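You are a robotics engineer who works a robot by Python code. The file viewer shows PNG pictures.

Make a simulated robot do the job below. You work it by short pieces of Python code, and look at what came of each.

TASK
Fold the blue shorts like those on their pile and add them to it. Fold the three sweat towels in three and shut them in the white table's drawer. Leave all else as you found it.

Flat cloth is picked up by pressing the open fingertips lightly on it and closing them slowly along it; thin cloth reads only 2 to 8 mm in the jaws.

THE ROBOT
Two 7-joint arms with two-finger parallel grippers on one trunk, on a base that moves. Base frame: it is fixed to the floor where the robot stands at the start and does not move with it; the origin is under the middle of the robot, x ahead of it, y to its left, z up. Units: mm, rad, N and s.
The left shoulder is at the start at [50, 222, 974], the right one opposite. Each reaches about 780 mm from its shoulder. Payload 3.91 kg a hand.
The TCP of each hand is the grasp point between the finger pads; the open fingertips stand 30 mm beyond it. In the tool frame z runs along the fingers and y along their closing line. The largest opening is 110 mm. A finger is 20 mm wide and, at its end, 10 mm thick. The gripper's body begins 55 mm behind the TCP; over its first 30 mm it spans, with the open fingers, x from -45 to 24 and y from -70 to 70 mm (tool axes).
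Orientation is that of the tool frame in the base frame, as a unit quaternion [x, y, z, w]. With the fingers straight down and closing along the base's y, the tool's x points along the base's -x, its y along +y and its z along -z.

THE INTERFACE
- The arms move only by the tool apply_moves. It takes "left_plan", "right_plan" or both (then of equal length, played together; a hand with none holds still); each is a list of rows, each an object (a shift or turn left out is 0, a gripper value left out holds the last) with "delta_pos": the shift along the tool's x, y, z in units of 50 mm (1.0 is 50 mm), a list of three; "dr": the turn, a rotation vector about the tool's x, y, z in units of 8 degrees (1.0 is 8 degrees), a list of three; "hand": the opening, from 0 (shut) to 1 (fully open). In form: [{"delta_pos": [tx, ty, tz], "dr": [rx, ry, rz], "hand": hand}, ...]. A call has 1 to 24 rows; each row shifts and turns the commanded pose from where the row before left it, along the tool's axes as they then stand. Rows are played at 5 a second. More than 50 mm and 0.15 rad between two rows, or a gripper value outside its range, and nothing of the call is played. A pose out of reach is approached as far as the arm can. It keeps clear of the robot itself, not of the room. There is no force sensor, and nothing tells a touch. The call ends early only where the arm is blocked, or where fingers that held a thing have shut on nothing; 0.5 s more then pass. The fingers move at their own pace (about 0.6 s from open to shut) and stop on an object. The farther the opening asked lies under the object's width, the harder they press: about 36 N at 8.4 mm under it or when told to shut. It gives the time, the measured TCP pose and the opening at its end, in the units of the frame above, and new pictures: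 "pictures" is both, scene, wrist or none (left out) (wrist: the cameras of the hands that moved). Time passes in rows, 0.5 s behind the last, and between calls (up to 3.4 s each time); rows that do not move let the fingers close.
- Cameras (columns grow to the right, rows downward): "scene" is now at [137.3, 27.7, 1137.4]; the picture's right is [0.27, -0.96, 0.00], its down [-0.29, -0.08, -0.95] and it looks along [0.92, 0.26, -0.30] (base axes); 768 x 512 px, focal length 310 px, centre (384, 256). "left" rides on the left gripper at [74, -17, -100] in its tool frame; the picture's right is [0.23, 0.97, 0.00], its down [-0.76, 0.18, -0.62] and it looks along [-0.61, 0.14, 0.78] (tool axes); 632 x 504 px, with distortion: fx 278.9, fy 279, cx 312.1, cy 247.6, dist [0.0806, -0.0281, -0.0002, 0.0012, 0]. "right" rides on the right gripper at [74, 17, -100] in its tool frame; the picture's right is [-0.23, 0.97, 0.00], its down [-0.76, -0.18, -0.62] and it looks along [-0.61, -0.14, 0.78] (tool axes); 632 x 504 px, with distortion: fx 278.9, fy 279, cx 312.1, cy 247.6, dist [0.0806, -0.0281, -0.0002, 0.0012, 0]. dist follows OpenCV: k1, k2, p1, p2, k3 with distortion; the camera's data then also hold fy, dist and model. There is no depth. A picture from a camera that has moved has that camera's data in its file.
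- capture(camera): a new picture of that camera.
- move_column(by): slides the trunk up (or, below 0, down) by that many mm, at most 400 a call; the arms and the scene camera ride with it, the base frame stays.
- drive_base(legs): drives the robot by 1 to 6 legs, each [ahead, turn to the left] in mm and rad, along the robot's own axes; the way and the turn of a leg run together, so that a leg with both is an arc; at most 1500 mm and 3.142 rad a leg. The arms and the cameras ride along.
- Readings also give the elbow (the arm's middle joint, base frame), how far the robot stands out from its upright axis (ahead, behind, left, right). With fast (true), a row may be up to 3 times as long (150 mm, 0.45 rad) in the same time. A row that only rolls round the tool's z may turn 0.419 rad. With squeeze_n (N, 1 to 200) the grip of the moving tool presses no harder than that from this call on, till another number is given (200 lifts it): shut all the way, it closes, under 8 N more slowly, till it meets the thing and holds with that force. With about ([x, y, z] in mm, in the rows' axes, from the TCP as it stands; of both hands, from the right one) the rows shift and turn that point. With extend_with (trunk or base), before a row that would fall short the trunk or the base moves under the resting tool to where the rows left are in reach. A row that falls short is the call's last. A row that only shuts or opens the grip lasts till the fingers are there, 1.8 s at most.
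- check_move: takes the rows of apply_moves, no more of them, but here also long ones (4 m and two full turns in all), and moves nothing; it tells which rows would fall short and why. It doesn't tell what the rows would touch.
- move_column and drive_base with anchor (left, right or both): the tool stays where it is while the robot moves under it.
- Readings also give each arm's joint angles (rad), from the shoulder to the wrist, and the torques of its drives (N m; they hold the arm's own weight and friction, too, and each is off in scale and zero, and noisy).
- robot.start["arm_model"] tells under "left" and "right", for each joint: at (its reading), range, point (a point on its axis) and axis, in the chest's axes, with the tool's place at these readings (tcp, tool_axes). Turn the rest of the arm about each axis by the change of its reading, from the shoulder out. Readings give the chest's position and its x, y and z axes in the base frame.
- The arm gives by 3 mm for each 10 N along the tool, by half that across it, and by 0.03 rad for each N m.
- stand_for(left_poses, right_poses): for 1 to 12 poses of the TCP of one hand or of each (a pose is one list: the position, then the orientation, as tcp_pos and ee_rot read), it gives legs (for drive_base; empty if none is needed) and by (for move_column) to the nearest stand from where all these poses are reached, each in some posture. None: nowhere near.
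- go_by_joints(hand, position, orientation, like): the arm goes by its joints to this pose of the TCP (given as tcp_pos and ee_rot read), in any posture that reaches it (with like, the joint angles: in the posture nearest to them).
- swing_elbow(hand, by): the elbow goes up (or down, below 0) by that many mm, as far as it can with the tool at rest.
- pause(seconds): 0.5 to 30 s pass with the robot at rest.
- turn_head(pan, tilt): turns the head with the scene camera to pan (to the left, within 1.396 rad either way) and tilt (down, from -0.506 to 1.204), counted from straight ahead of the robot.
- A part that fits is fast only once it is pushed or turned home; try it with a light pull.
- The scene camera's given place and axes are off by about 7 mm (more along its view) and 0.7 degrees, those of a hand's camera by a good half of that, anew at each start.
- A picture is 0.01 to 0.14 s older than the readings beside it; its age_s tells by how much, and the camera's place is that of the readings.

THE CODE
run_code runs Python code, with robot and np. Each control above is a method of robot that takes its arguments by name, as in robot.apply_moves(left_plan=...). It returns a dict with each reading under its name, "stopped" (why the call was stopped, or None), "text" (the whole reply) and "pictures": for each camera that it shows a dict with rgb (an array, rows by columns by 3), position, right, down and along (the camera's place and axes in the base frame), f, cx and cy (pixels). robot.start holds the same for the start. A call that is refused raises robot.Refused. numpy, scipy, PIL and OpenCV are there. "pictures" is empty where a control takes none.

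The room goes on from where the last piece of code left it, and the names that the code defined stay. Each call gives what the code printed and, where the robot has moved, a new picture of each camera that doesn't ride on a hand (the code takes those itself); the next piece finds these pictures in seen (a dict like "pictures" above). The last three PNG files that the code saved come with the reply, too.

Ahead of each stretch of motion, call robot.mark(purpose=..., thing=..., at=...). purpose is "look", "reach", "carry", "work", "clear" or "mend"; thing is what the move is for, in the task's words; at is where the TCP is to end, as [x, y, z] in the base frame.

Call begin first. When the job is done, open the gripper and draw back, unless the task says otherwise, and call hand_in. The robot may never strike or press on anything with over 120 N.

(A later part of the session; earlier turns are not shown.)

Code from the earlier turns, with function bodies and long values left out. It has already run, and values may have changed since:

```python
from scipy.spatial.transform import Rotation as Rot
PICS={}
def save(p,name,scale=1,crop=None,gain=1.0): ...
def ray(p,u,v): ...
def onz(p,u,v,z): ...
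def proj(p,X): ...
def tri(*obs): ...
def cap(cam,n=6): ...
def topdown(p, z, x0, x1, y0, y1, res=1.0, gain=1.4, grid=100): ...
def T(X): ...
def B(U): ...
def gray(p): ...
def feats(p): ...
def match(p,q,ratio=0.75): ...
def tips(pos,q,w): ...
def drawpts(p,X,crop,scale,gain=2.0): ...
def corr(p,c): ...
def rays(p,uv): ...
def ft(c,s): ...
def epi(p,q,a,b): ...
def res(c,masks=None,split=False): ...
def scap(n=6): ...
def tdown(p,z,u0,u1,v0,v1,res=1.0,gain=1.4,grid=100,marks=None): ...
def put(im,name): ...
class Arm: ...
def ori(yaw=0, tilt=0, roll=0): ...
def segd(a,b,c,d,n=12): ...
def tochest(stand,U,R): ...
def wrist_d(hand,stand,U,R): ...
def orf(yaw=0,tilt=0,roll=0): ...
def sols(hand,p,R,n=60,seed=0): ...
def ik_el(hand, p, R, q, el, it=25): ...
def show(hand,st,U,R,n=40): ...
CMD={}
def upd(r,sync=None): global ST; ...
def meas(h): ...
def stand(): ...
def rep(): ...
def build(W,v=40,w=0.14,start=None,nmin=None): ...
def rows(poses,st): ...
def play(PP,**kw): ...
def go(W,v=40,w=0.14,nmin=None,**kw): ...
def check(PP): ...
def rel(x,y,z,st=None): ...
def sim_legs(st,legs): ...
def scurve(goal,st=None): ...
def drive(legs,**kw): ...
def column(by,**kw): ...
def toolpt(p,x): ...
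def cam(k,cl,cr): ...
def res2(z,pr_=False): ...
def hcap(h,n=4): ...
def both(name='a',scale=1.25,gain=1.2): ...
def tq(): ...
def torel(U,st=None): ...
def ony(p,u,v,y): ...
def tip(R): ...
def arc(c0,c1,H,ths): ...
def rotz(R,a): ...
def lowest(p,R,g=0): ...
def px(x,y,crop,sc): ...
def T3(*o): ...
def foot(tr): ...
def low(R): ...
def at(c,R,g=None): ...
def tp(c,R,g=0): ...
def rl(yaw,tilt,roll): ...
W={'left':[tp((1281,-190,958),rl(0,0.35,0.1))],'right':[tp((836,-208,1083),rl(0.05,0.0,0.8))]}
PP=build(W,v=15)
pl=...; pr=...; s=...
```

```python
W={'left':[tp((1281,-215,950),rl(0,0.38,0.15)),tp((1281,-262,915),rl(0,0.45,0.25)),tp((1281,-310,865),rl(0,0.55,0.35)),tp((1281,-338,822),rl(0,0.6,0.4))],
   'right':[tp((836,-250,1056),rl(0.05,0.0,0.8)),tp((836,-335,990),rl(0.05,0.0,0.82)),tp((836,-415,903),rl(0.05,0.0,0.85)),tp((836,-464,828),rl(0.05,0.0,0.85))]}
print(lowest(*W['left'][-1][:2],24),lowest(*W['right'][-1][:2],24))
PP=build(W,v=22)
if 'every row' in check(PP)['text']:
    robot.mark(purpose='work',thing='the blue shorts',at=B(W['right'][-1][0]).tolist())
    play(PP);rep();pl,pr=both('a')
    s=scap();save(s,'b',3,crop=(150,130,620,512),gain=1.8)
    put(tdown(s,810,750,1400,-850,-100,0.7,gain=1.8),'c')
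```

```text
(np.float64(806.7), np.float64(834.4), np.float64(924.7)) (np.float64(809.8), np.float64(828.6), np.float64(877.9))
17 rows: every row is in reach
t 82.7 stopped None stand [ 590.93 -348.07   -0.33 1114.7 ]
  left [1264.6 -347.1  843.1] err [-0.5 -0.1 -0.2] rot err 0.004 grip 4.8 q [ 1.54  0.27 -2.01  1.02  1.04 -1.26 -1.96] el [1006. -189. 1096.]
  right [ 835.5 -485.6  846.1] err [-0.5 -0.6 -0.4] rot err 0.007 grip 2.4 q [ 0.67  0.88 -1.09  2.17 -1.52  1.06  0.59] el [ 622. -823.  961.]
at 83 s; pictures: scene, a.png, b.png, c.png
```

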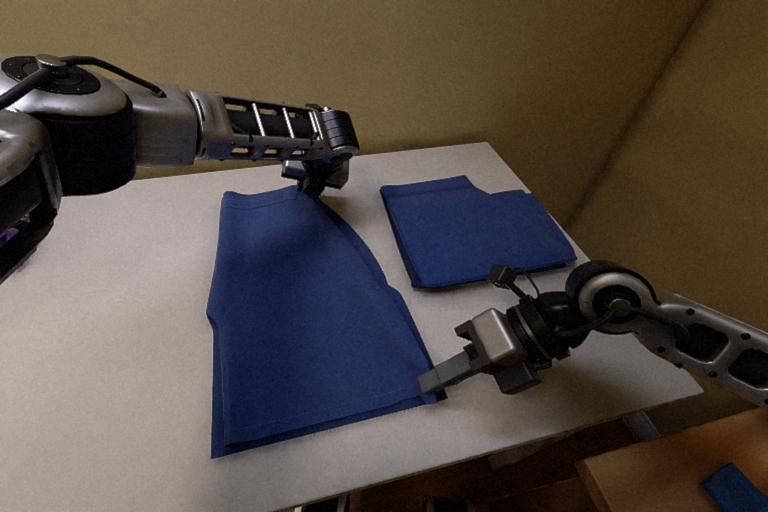

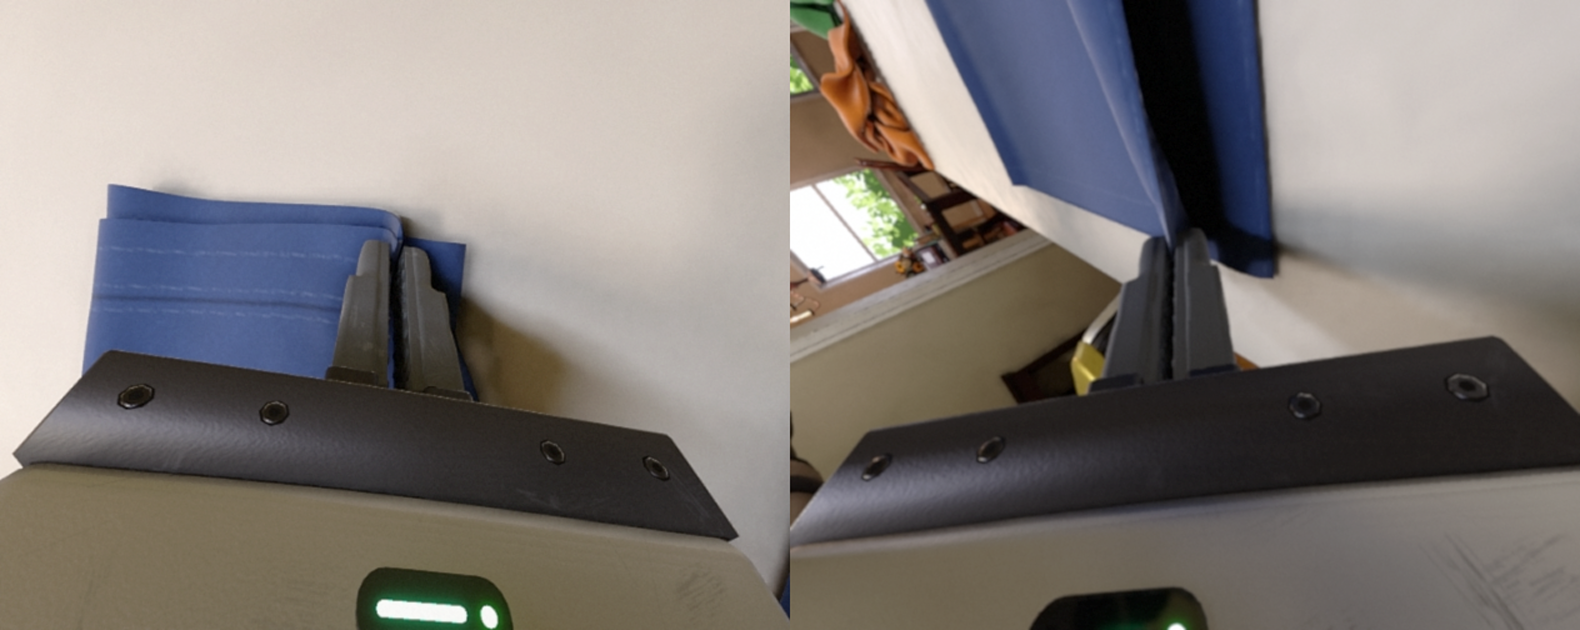

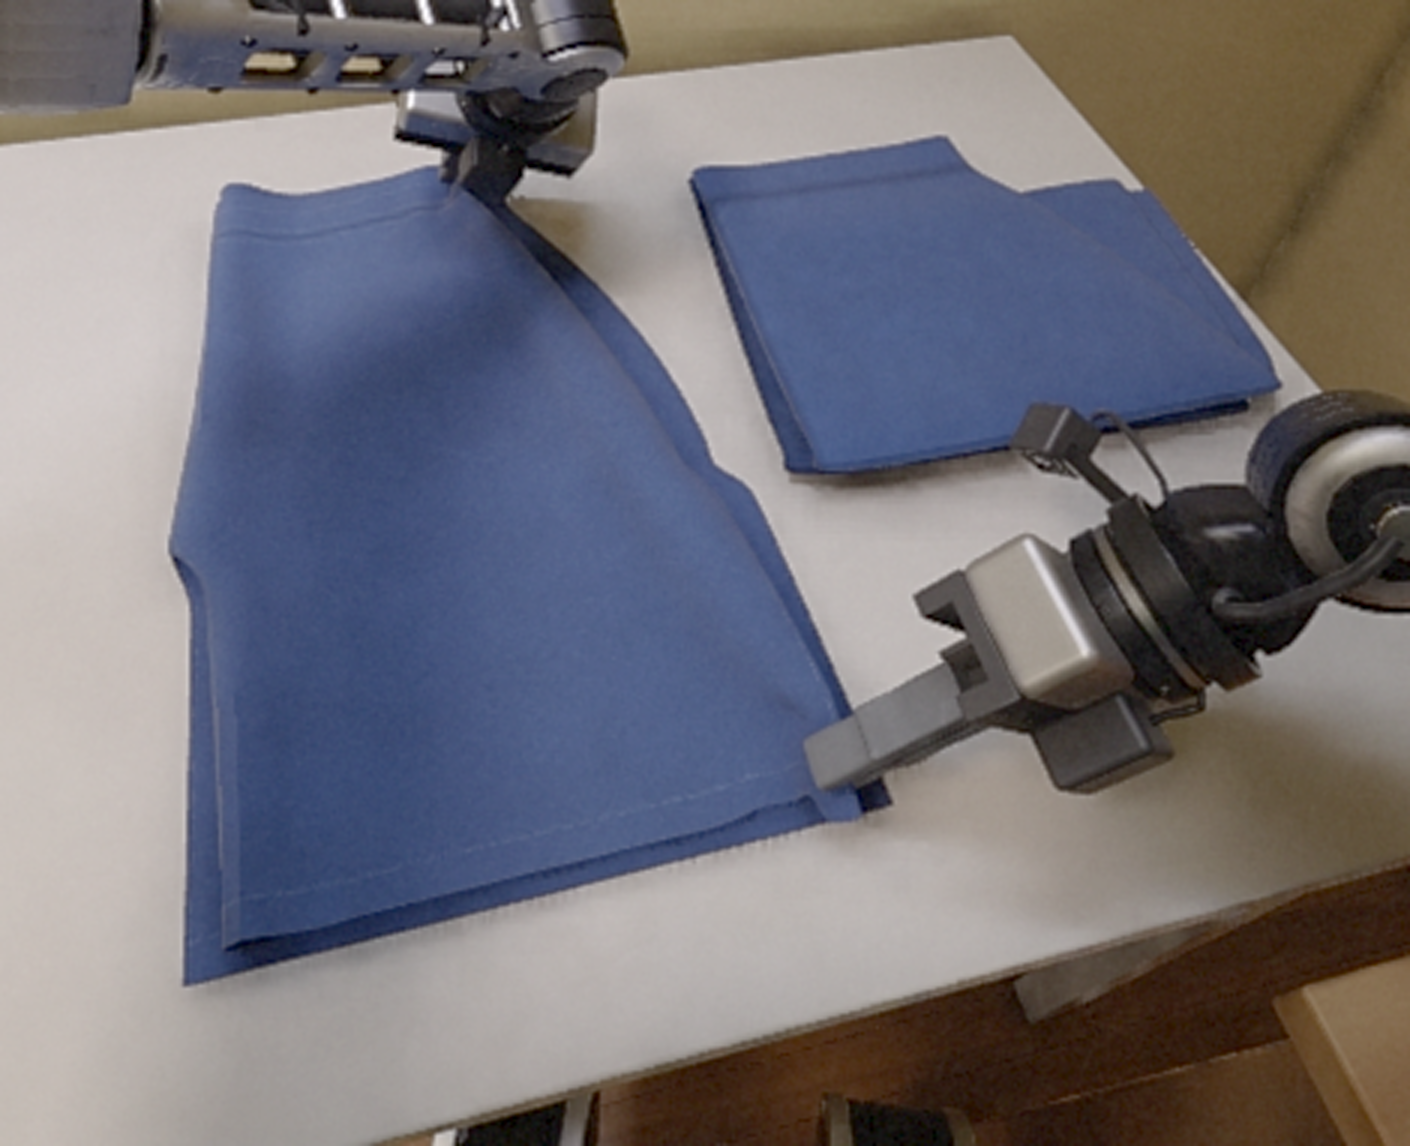

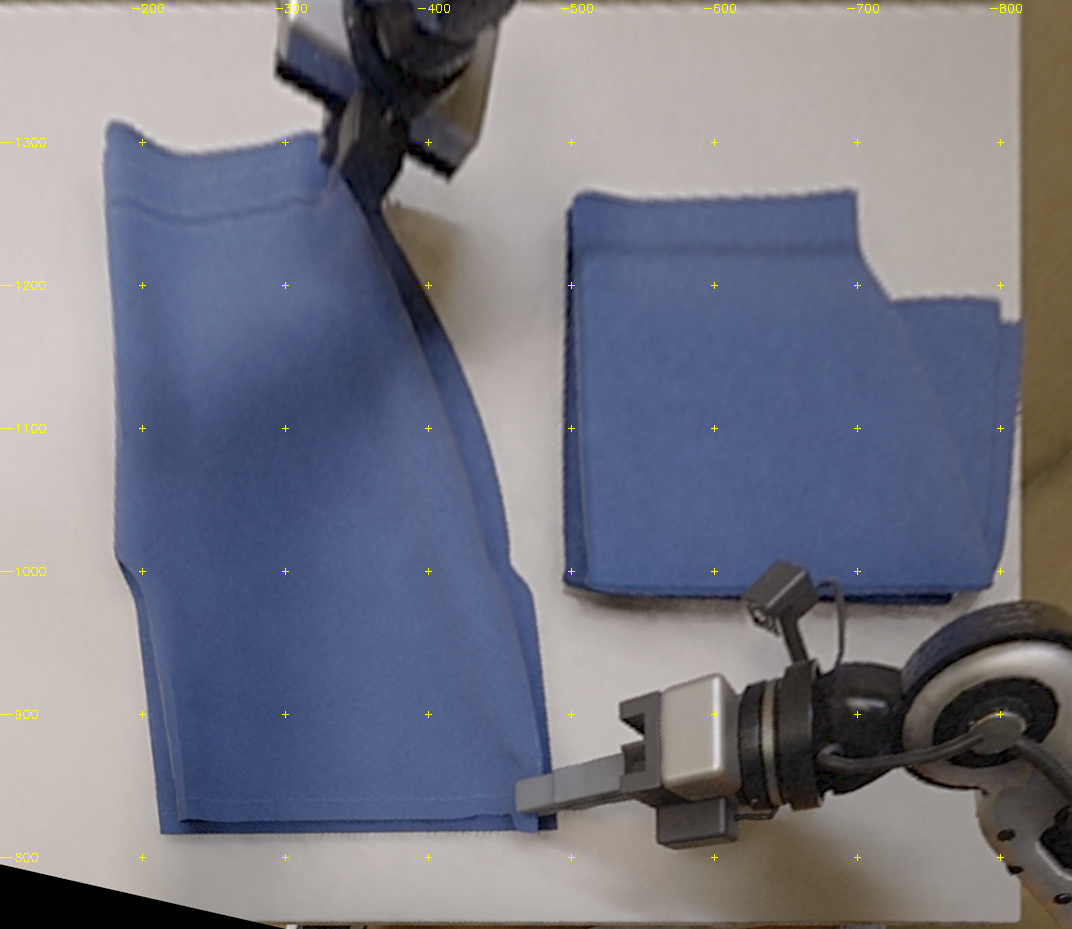

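```python
pL,pR=CMD['left'][0],CMD['right'][0]
RV=orf(np.pi/2,0)
PP=build({'left':[(pL+[0,-1,3],None,22),(pL+[-8,-12,30],None,26),((1190,-310,935),orf(0.35,0.45),45),((1015,-212,900),RV,62)],
          'right':[(pR+[0,-3,4],None,22),(pR+[0,-26,28],None,26),((890,-500,935),rl(0.5,0,0.45),45),((1015,-438,900),RV,62)]},v=[20,18,35,35],w=0.12,nmin=[2,1,1,1])
if 'every row' in check(PP)['text']:
    robot.mark(purpose='reach',thing='the blue shorts',at=B([1015,-438,900]).tolist())
    play(PP);rep();pl,pr=both('a')
    s=scap();save(s,'b',3,crop=(150,130,620,512),gain=1.8)
    put(np.hstack([tdown(pl,810,850,1200,-400,-100,0.5,grid=50),tdown(pr,810,850,1200,-600,-300,0.5,grid=50)]),'c')
```

```text
20 rows: every row is in reach
t 87.6 stopped None stand [ 590.93 -348.07   -0.33 1117.1 ]
  left [1015.3 -212.2  900.7] err [ 0.3 -0.2  0.7] rot err 0.004 grip 60.6 q [ 1.64  1.19 -1.75  2.16  1.53 -1.46 -0.26] el [ 920.   59. 1123.]
  right [1014.4 -438.5  899.6] err [-0.6 -0.5 -0.4] rot err 0.004 grip 60.3 q [ 1.38  0.07 -1.42  1.43 -1.78  1.68 -0.57] el [ 844. -669. 1062.]
at 88 s; pictures: scene, a.png, b.png, c.png
```

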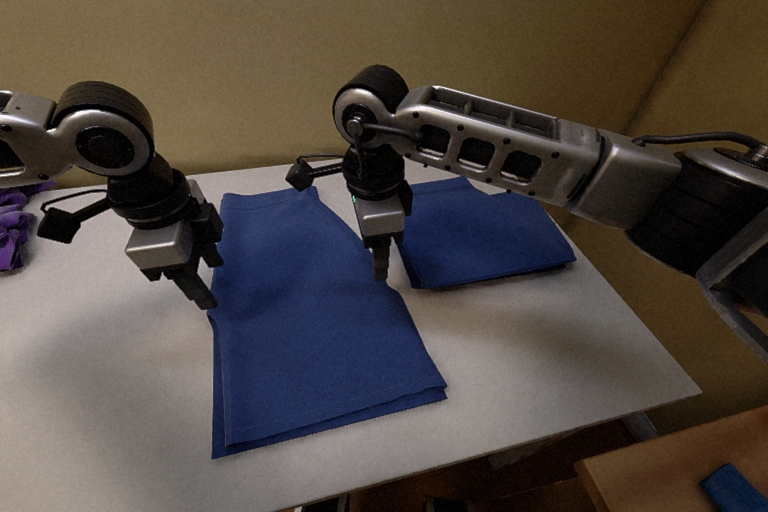

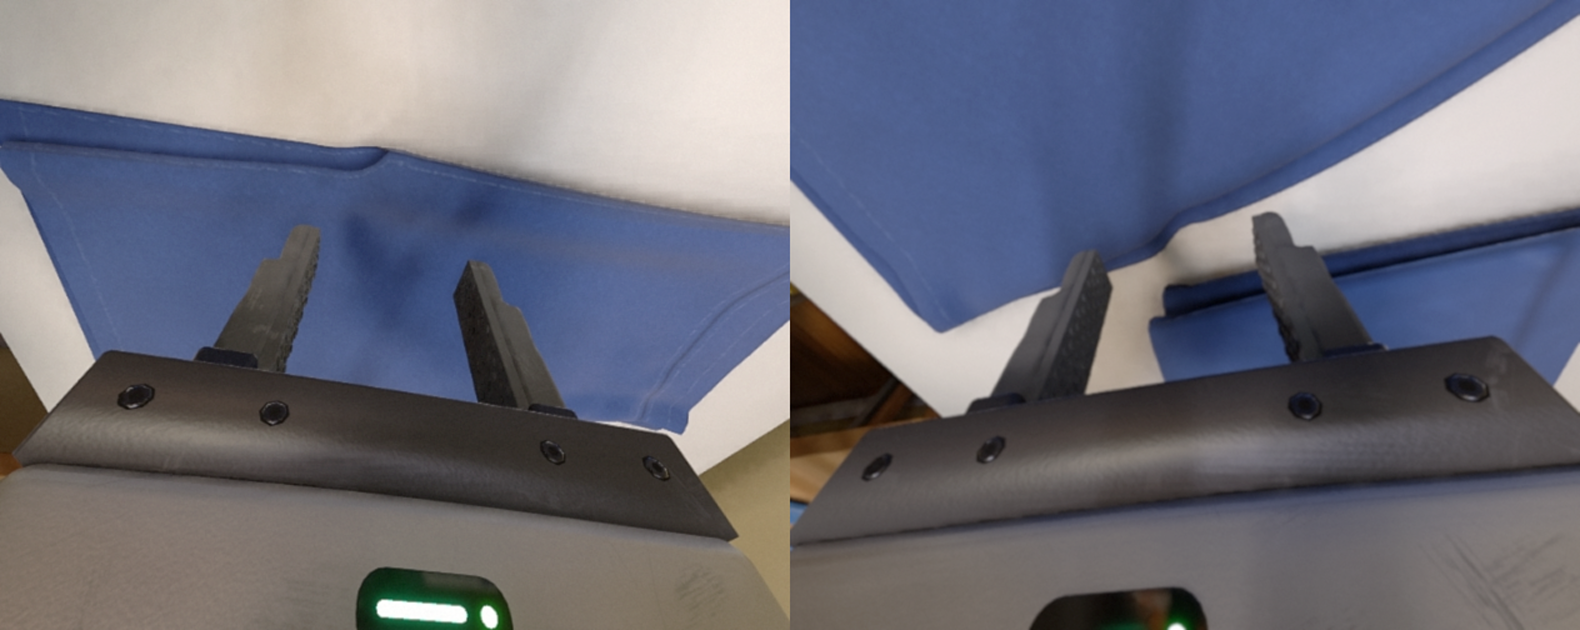

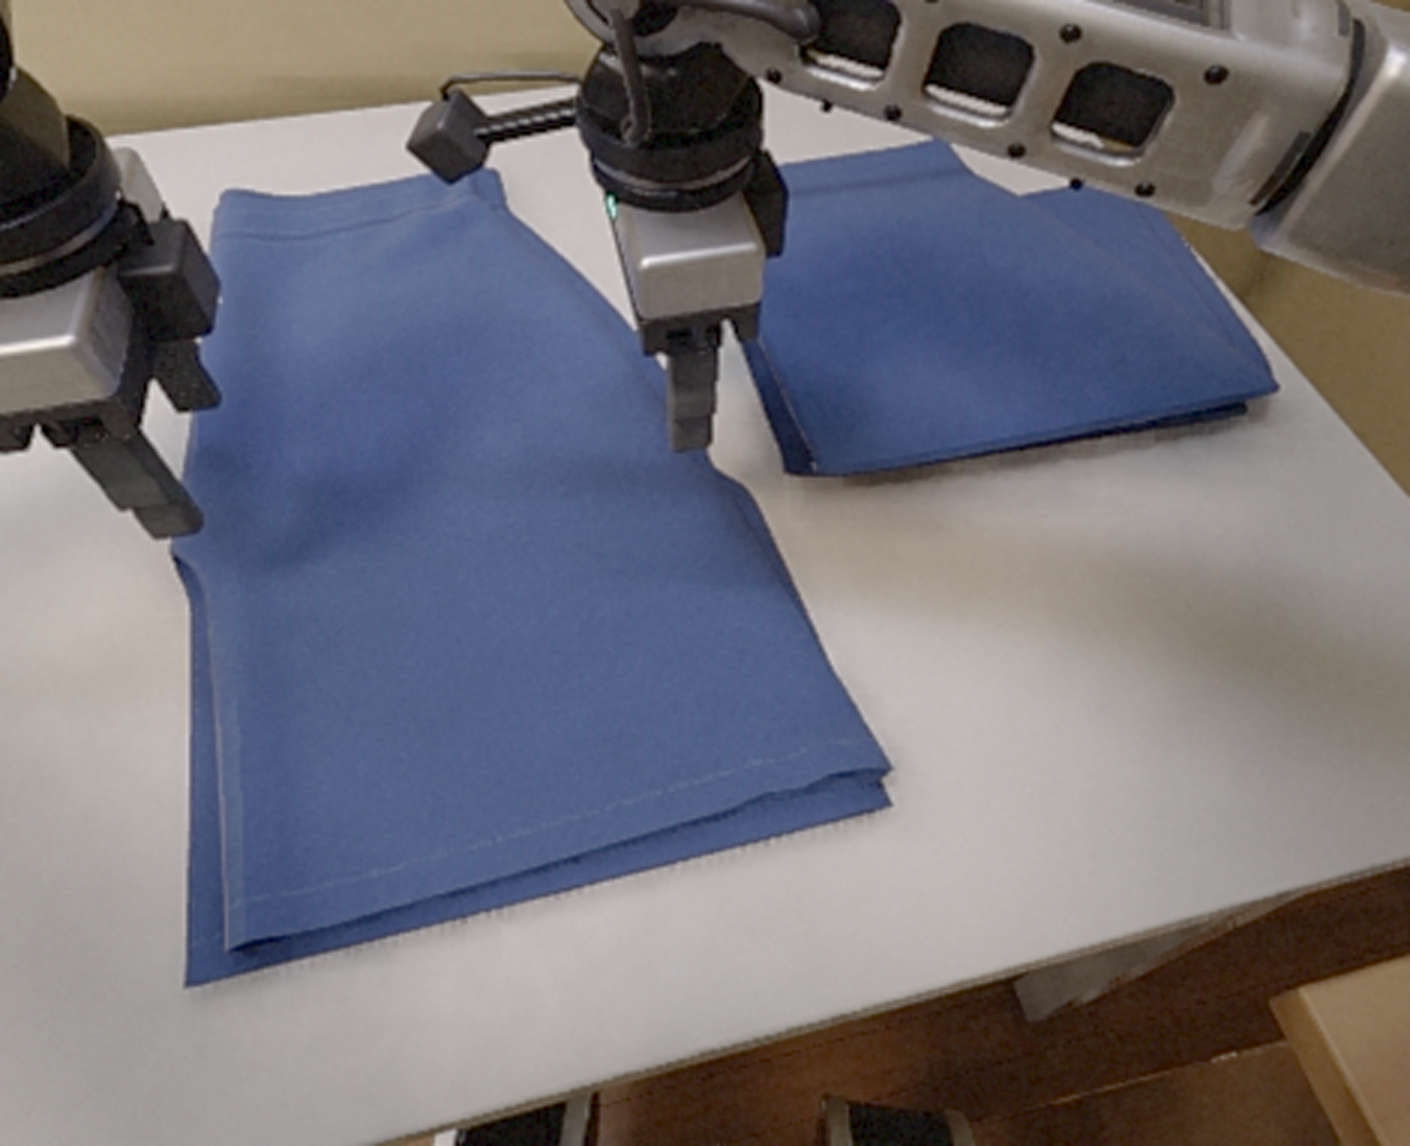

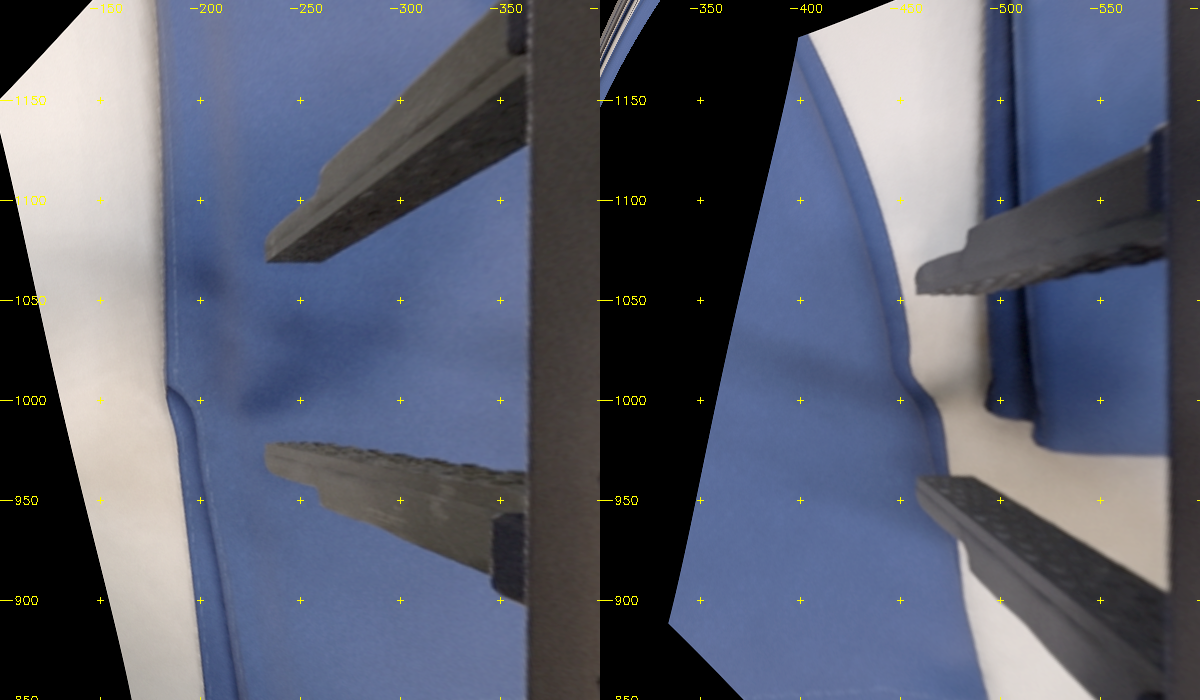

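```python
robot.mark(purpose='reach',thing='the blue shorts',at=B([1015,-434,833]).tolist())
go({'left':[((1017,-211,850),None,62),((1017,-211,832),None,62)],'right':[((1015,-434,850),None,62),((1015,-434,832),None,62)]},v=[22,7]);rep()
go({'left':[(None,None,20),((1017,-211,833),None,0),(None,None,0)],'right':[(None,None,20),((1015,-434,833),None,0),(None,None,0)]},nmin=[8,2,2])
rep();both('a');s=scap();save(s,'b',3,crop=(150,130,620,512),gain=1.8)
```

```text
t 88.9 stopped None stand [ 590.93 -348.07   -0.33 1117.3 ]
  left [1017.2 -210.9  834.8] err [0.2 0.1 2.8] rot err 0.006 grip 60.6 q [ 1.49  1.15 -1.81  2.1   1.37 -1.31 -0.26] el [ 927.   52. 1101.]
  right [1014.5 -433.7  834.6] err [-0.5  0.3  2.6] rot err 0.003 grip 60.6 q [ 1.28  0.05 -1.5   1.37 -1.87  1.56 -0.59] el [ 838. -662. 1032.]
t 98.3 stopped None stand [ 590.93 -348.07   -0.33 1117.1 ]
  left [1017.6 -211.3  835.2] err [ 0.6 -0.3  2.2] rot err 0.003 grip 11.1 q [ 1.49  1.15 -1.81  2.1   1.38 -1.32 -0.27] el [ 927.   52. 1101.]
  right [1014.2 -433.1  835.2] err [-0.8  0.9  2.2] rot err 0.009 grip 8.1 q [ 1.28  0.06 -1.5   1.38 -1.87  1.56 -0.59] el [ 837. -664. 1032.]
at 98 s; pictures: scene, a.png, b.png
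```

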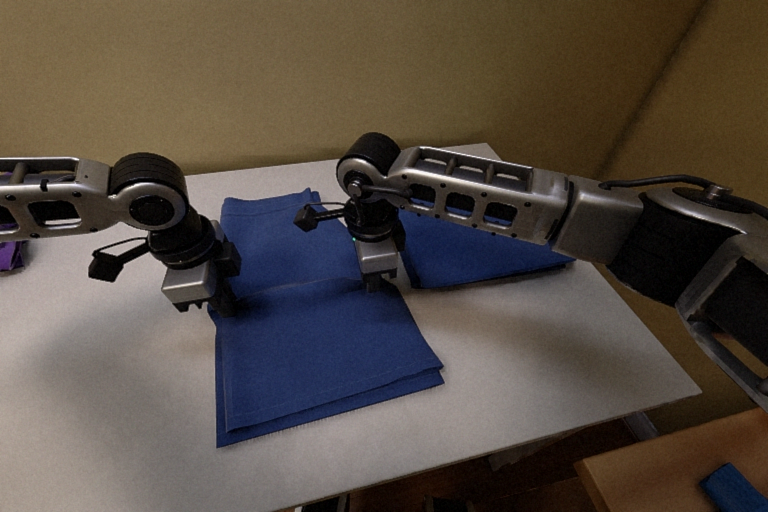

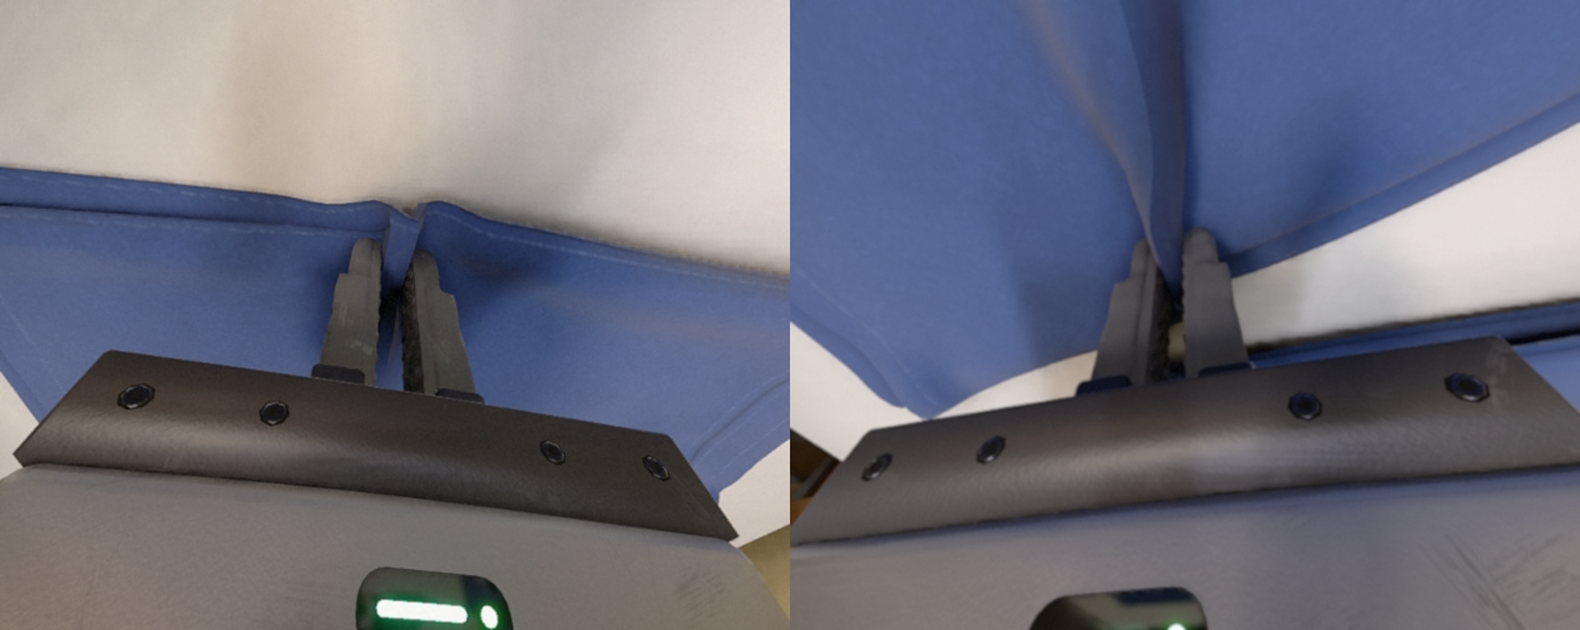

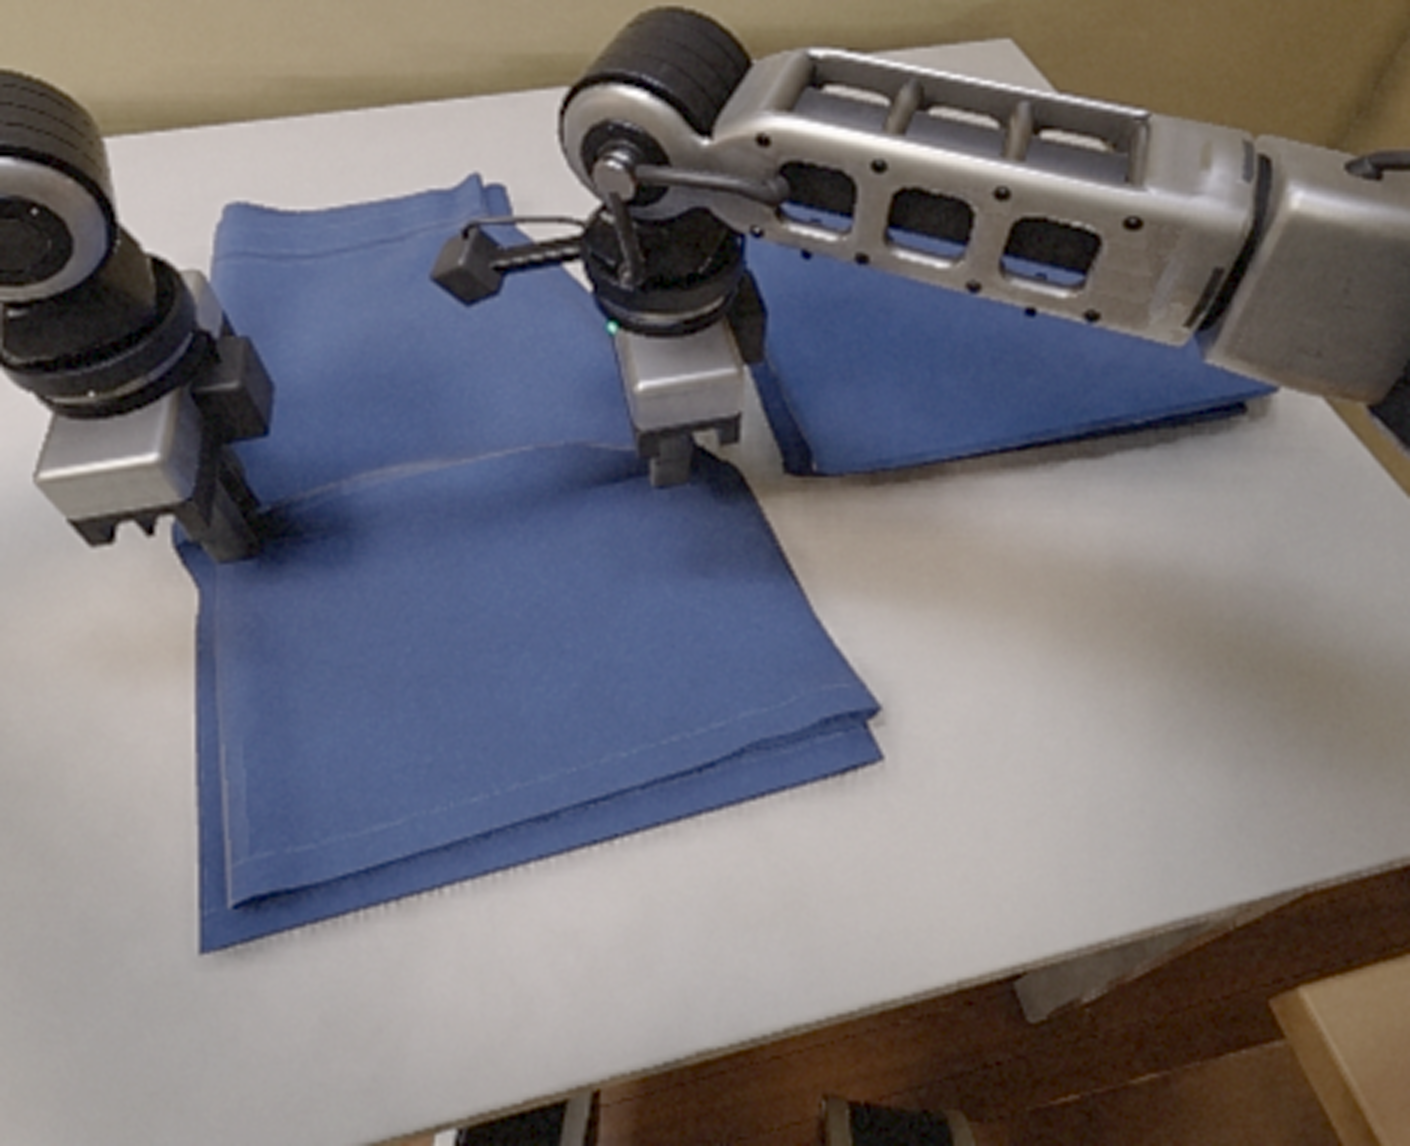

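```python
def fw(phi,R=None): return Rot.from_euler('y',-phi).as_matrix()@(RV if R is None else R)
def pair(u,vl,z,phi,sep=224,g=0): return tp((u,vl,z),fw(phi),g),tp((u,vl-sep,z),fw(phi),g)
def WW(L): return {'left':[a for a,b in L],'right':[b for a,b in L]}
W=WW([pair(1020,-211,880,0.05),pair(1050,-215,1010,0.45),pair(1100,-270,1100,0.8),pair(1190,-450,1110,0.95),pair(1238,-534,1100,1.0)])
PP=build(W,v=[25,30,30,30,22])
if 'every row' in check(PP)['text']:
    robot.mark(purpose='carry',thing='the blue shorts',at=B(W['right'][-1][0]).tolist())
    play(PP);rep();pl,pr=both('a');s=PICS['s13']=scap();save(s,'b',3,crop=(200,0,680,380),gain=1.8)
```

```text
23 rows: every row is in reach
t 103.5 stopped None stand [ 590.92 -347.97   -0.33 1115.5 ]
  left [1214.6 -534.8 1115.2] err [ 0.1 -0.8  0.1] rot err 0.005 grip 8.7 q [ 1.85  0.02 -1.67  1.06  0.88 -1.43 -0.16] el [ 977. -257. 1196.]
  right [1214.1 -757.5 1114.8] err [-0.4  0.5 -0.3] rot err 0.004 grip 7.5 q [ 1.57  0.5  -1.16  1.02 -1.95  0.93 -1.39] el [ 782. -779. 1124.]
at 107 s; pictures: scene, a.png, b.png
```

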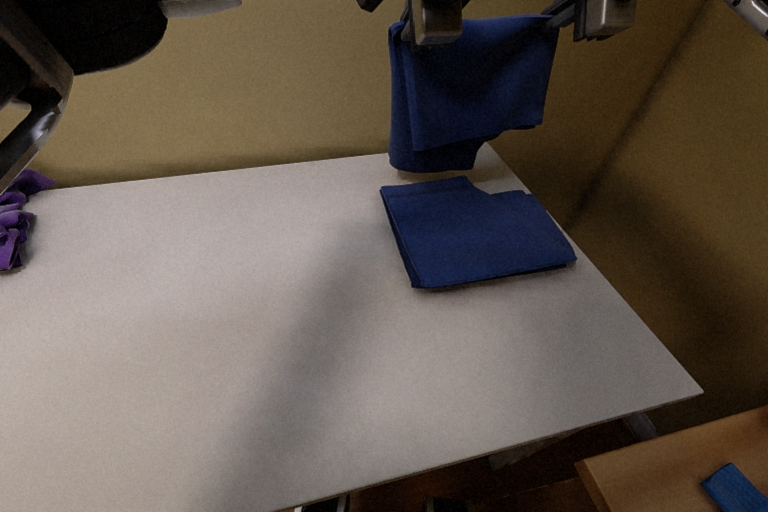

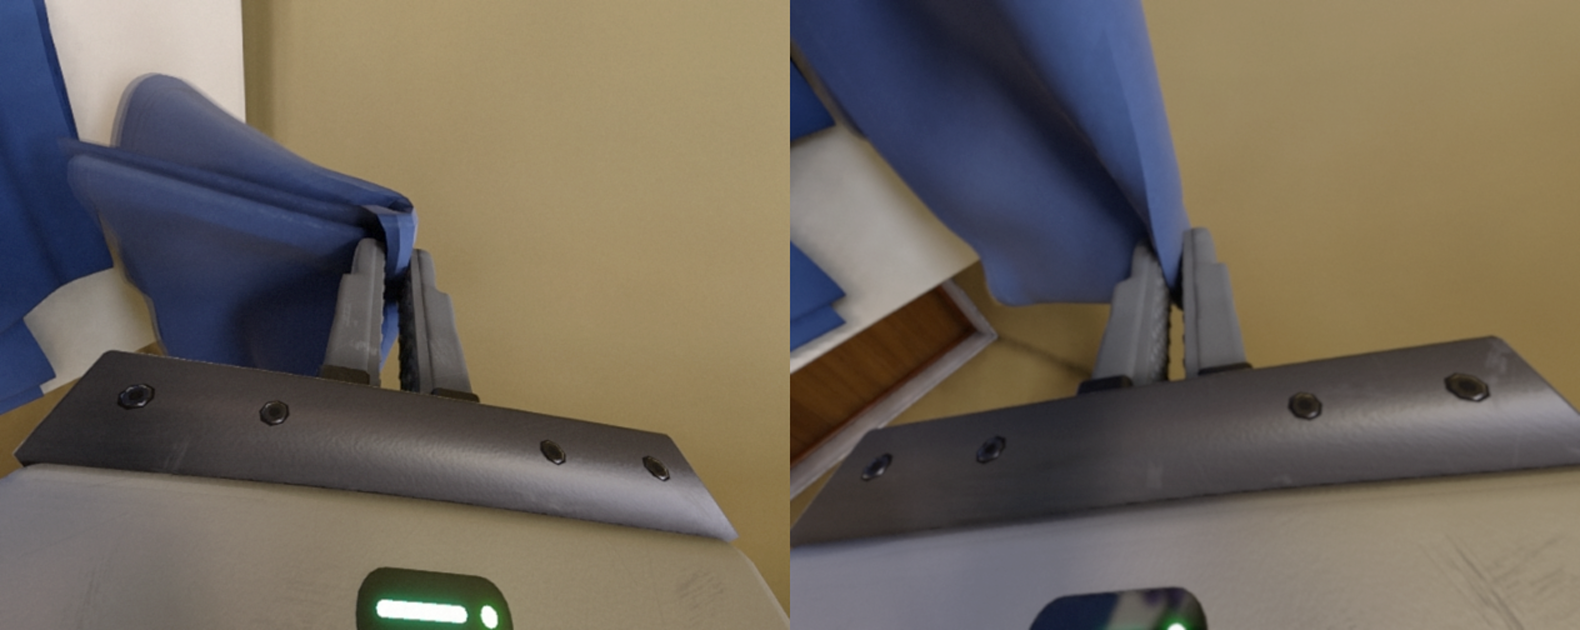

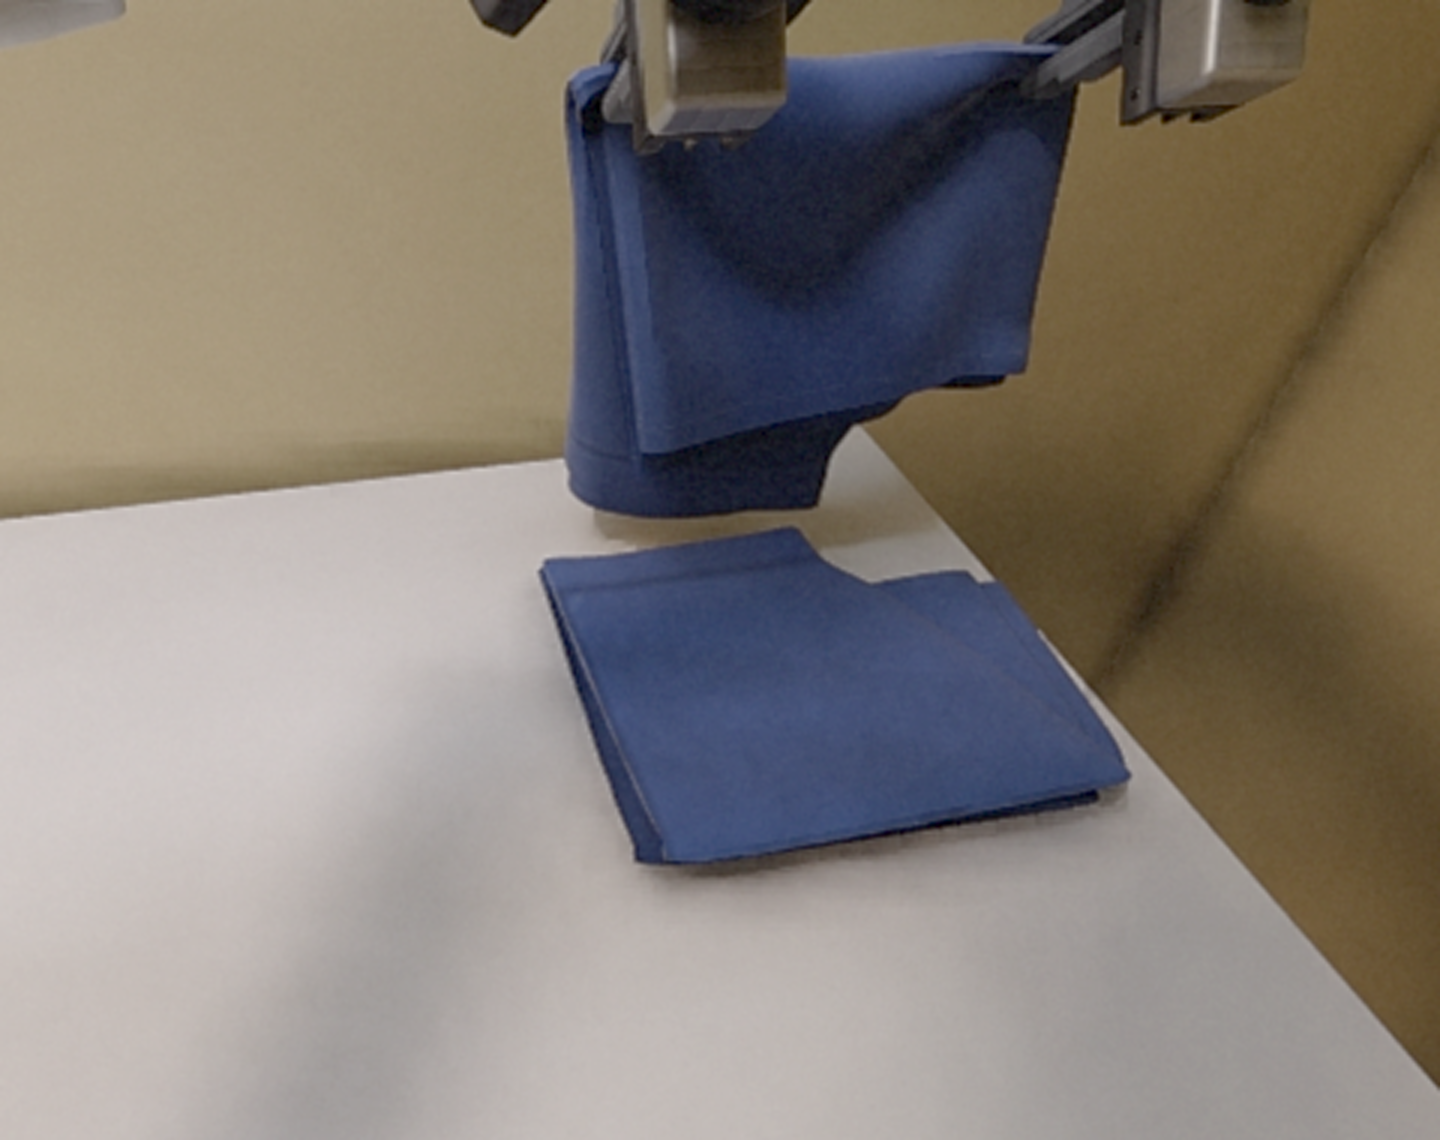

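```python
pl,pr=hcap('left'),hcap('right');s=PICS['s13']=scap();c=(200,0)
save(pl,'a',3,crop=(0,0,350,350),gain=1.4);save(s,'b',6,crop=(370,80,570,210),gain=1.9)
def onu(p,u,v,U):
    o,d=ray(p,u,v);o,d=T(o),T(d);return o+d*(U-o[0])/d[0]
for n,(x,y) in dict(wl=(572,490),wm=(680,517),wr=(817,507),hl=(648,453),hr=(1026,372)).items():
    print(n,[onu(s,*px(x,y,c,3),U).round().tolist() for U in (1230,1260,1290)])
```

```text
wl [[1230.0, -514.0, 887.0], [1260.0, -521.0, 868.0], [1290.0, -529.0, 848.0]]
wm [[1230.0, -590.0, 857.0], [1260.0, -602.0, 836.0], [1290.0, -614.0, 814.0]]
wr [[1230.0, -691.0, 851.0], [1260.0, -709.0, 830.0], [1290.0, -727.0, 808.0]]
hl [[1230.0, -563.0, 907.0], [1260.0, -573.0, 889.0], [1290.0, -584.0, 871.0]]
hr [[1230.0, -817.0, 936.0], [1260.0, -843.0, 919.0], [1290.0, -868.0, 903.0]]
at 113 s; pictures: a.png, b.png
```

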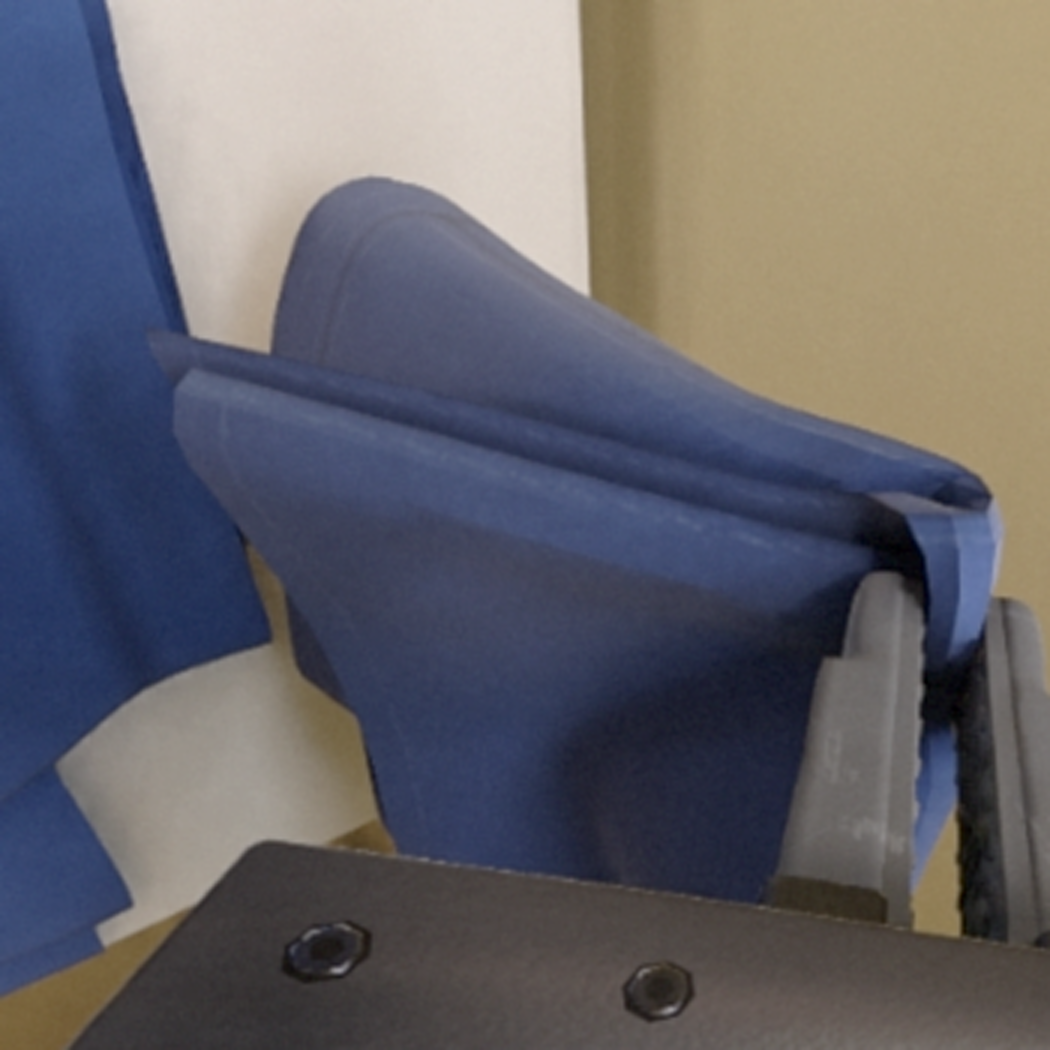

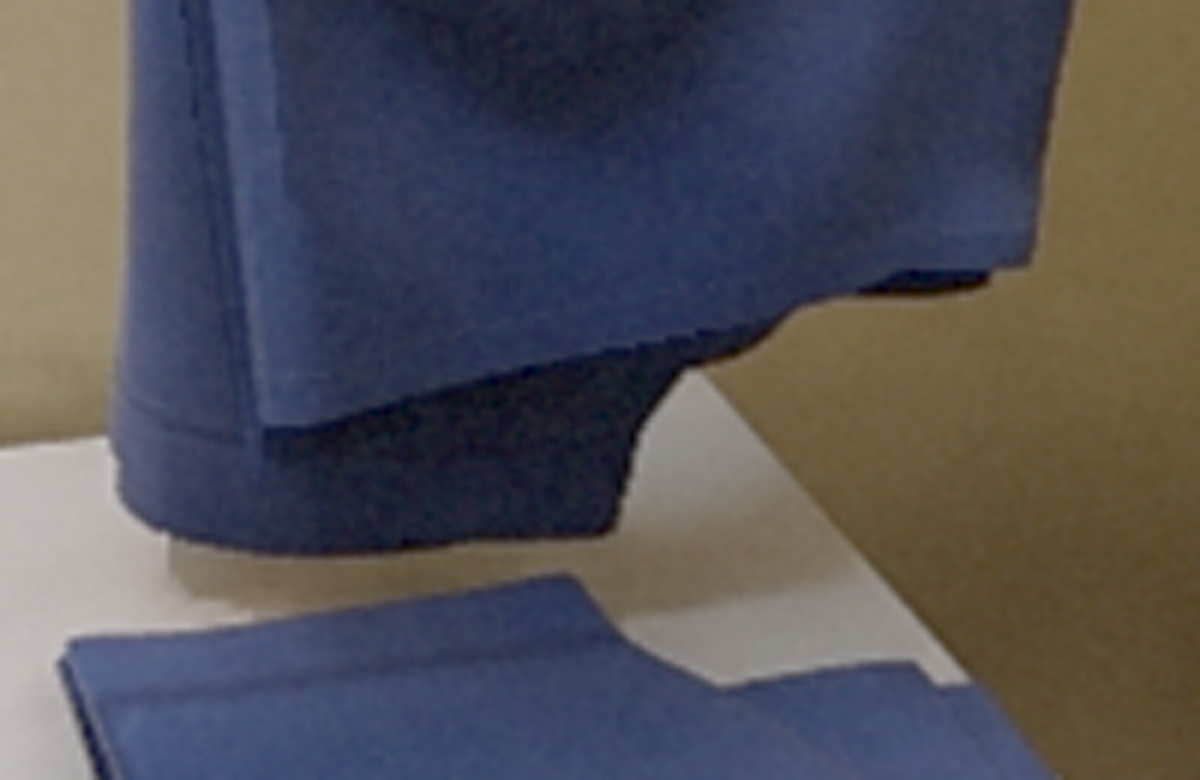

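```python
W=WW([pair(1232,-527,1080,1.0),pair(1205,-527,1058,1.0),pair(1160,-527,1000,0.97),pair(1118,-527,972,0.95),pair(1055,-528,905,0.9),pair(1006,-529,842,0.85)])
print(lowest(*W['left'][-1][:2],26))
PP=build(W,v=[12,18,22,22,22,18])
if 'every row' in check(PP)['text']:
    robot.mark(purpose='carry',thing='the blue shorts',at=B(W['right'][-1][0]).tolist())
    play(PP);rep();pl,pr=both('a');s=PICS['s14']=scap();save(s,'b',4,crop=(330,120,650,340),gain=1.8)
```

```text
(np.float64(823.4), np.float64(844.2), np.float64(889.8))
18 rows: every row is in reach
t 120.3 stopped None stand [ 590.92 -347.97   -0.33 1111.1 ]
  left [ 985.9 -528.3  863.2] err [1.  0.7 2.7] rot err 0.014 grip 7.5 q [ 1.48 -0.09 -1.91  1.7   0.73 -1.77  0.62] el [ 974. -289. 1078.]
  right [ 983.8 -752.   861.9] err [-1.1  1.   1.4] rot err 0.010 grip 7.5 q [ 0.94  1.2  -1.26  2.   -2.46  0.68 -0.8 ] el [ 579. -863. 1041.]
at 120 s; pictures: scene, a.png, b.png
```

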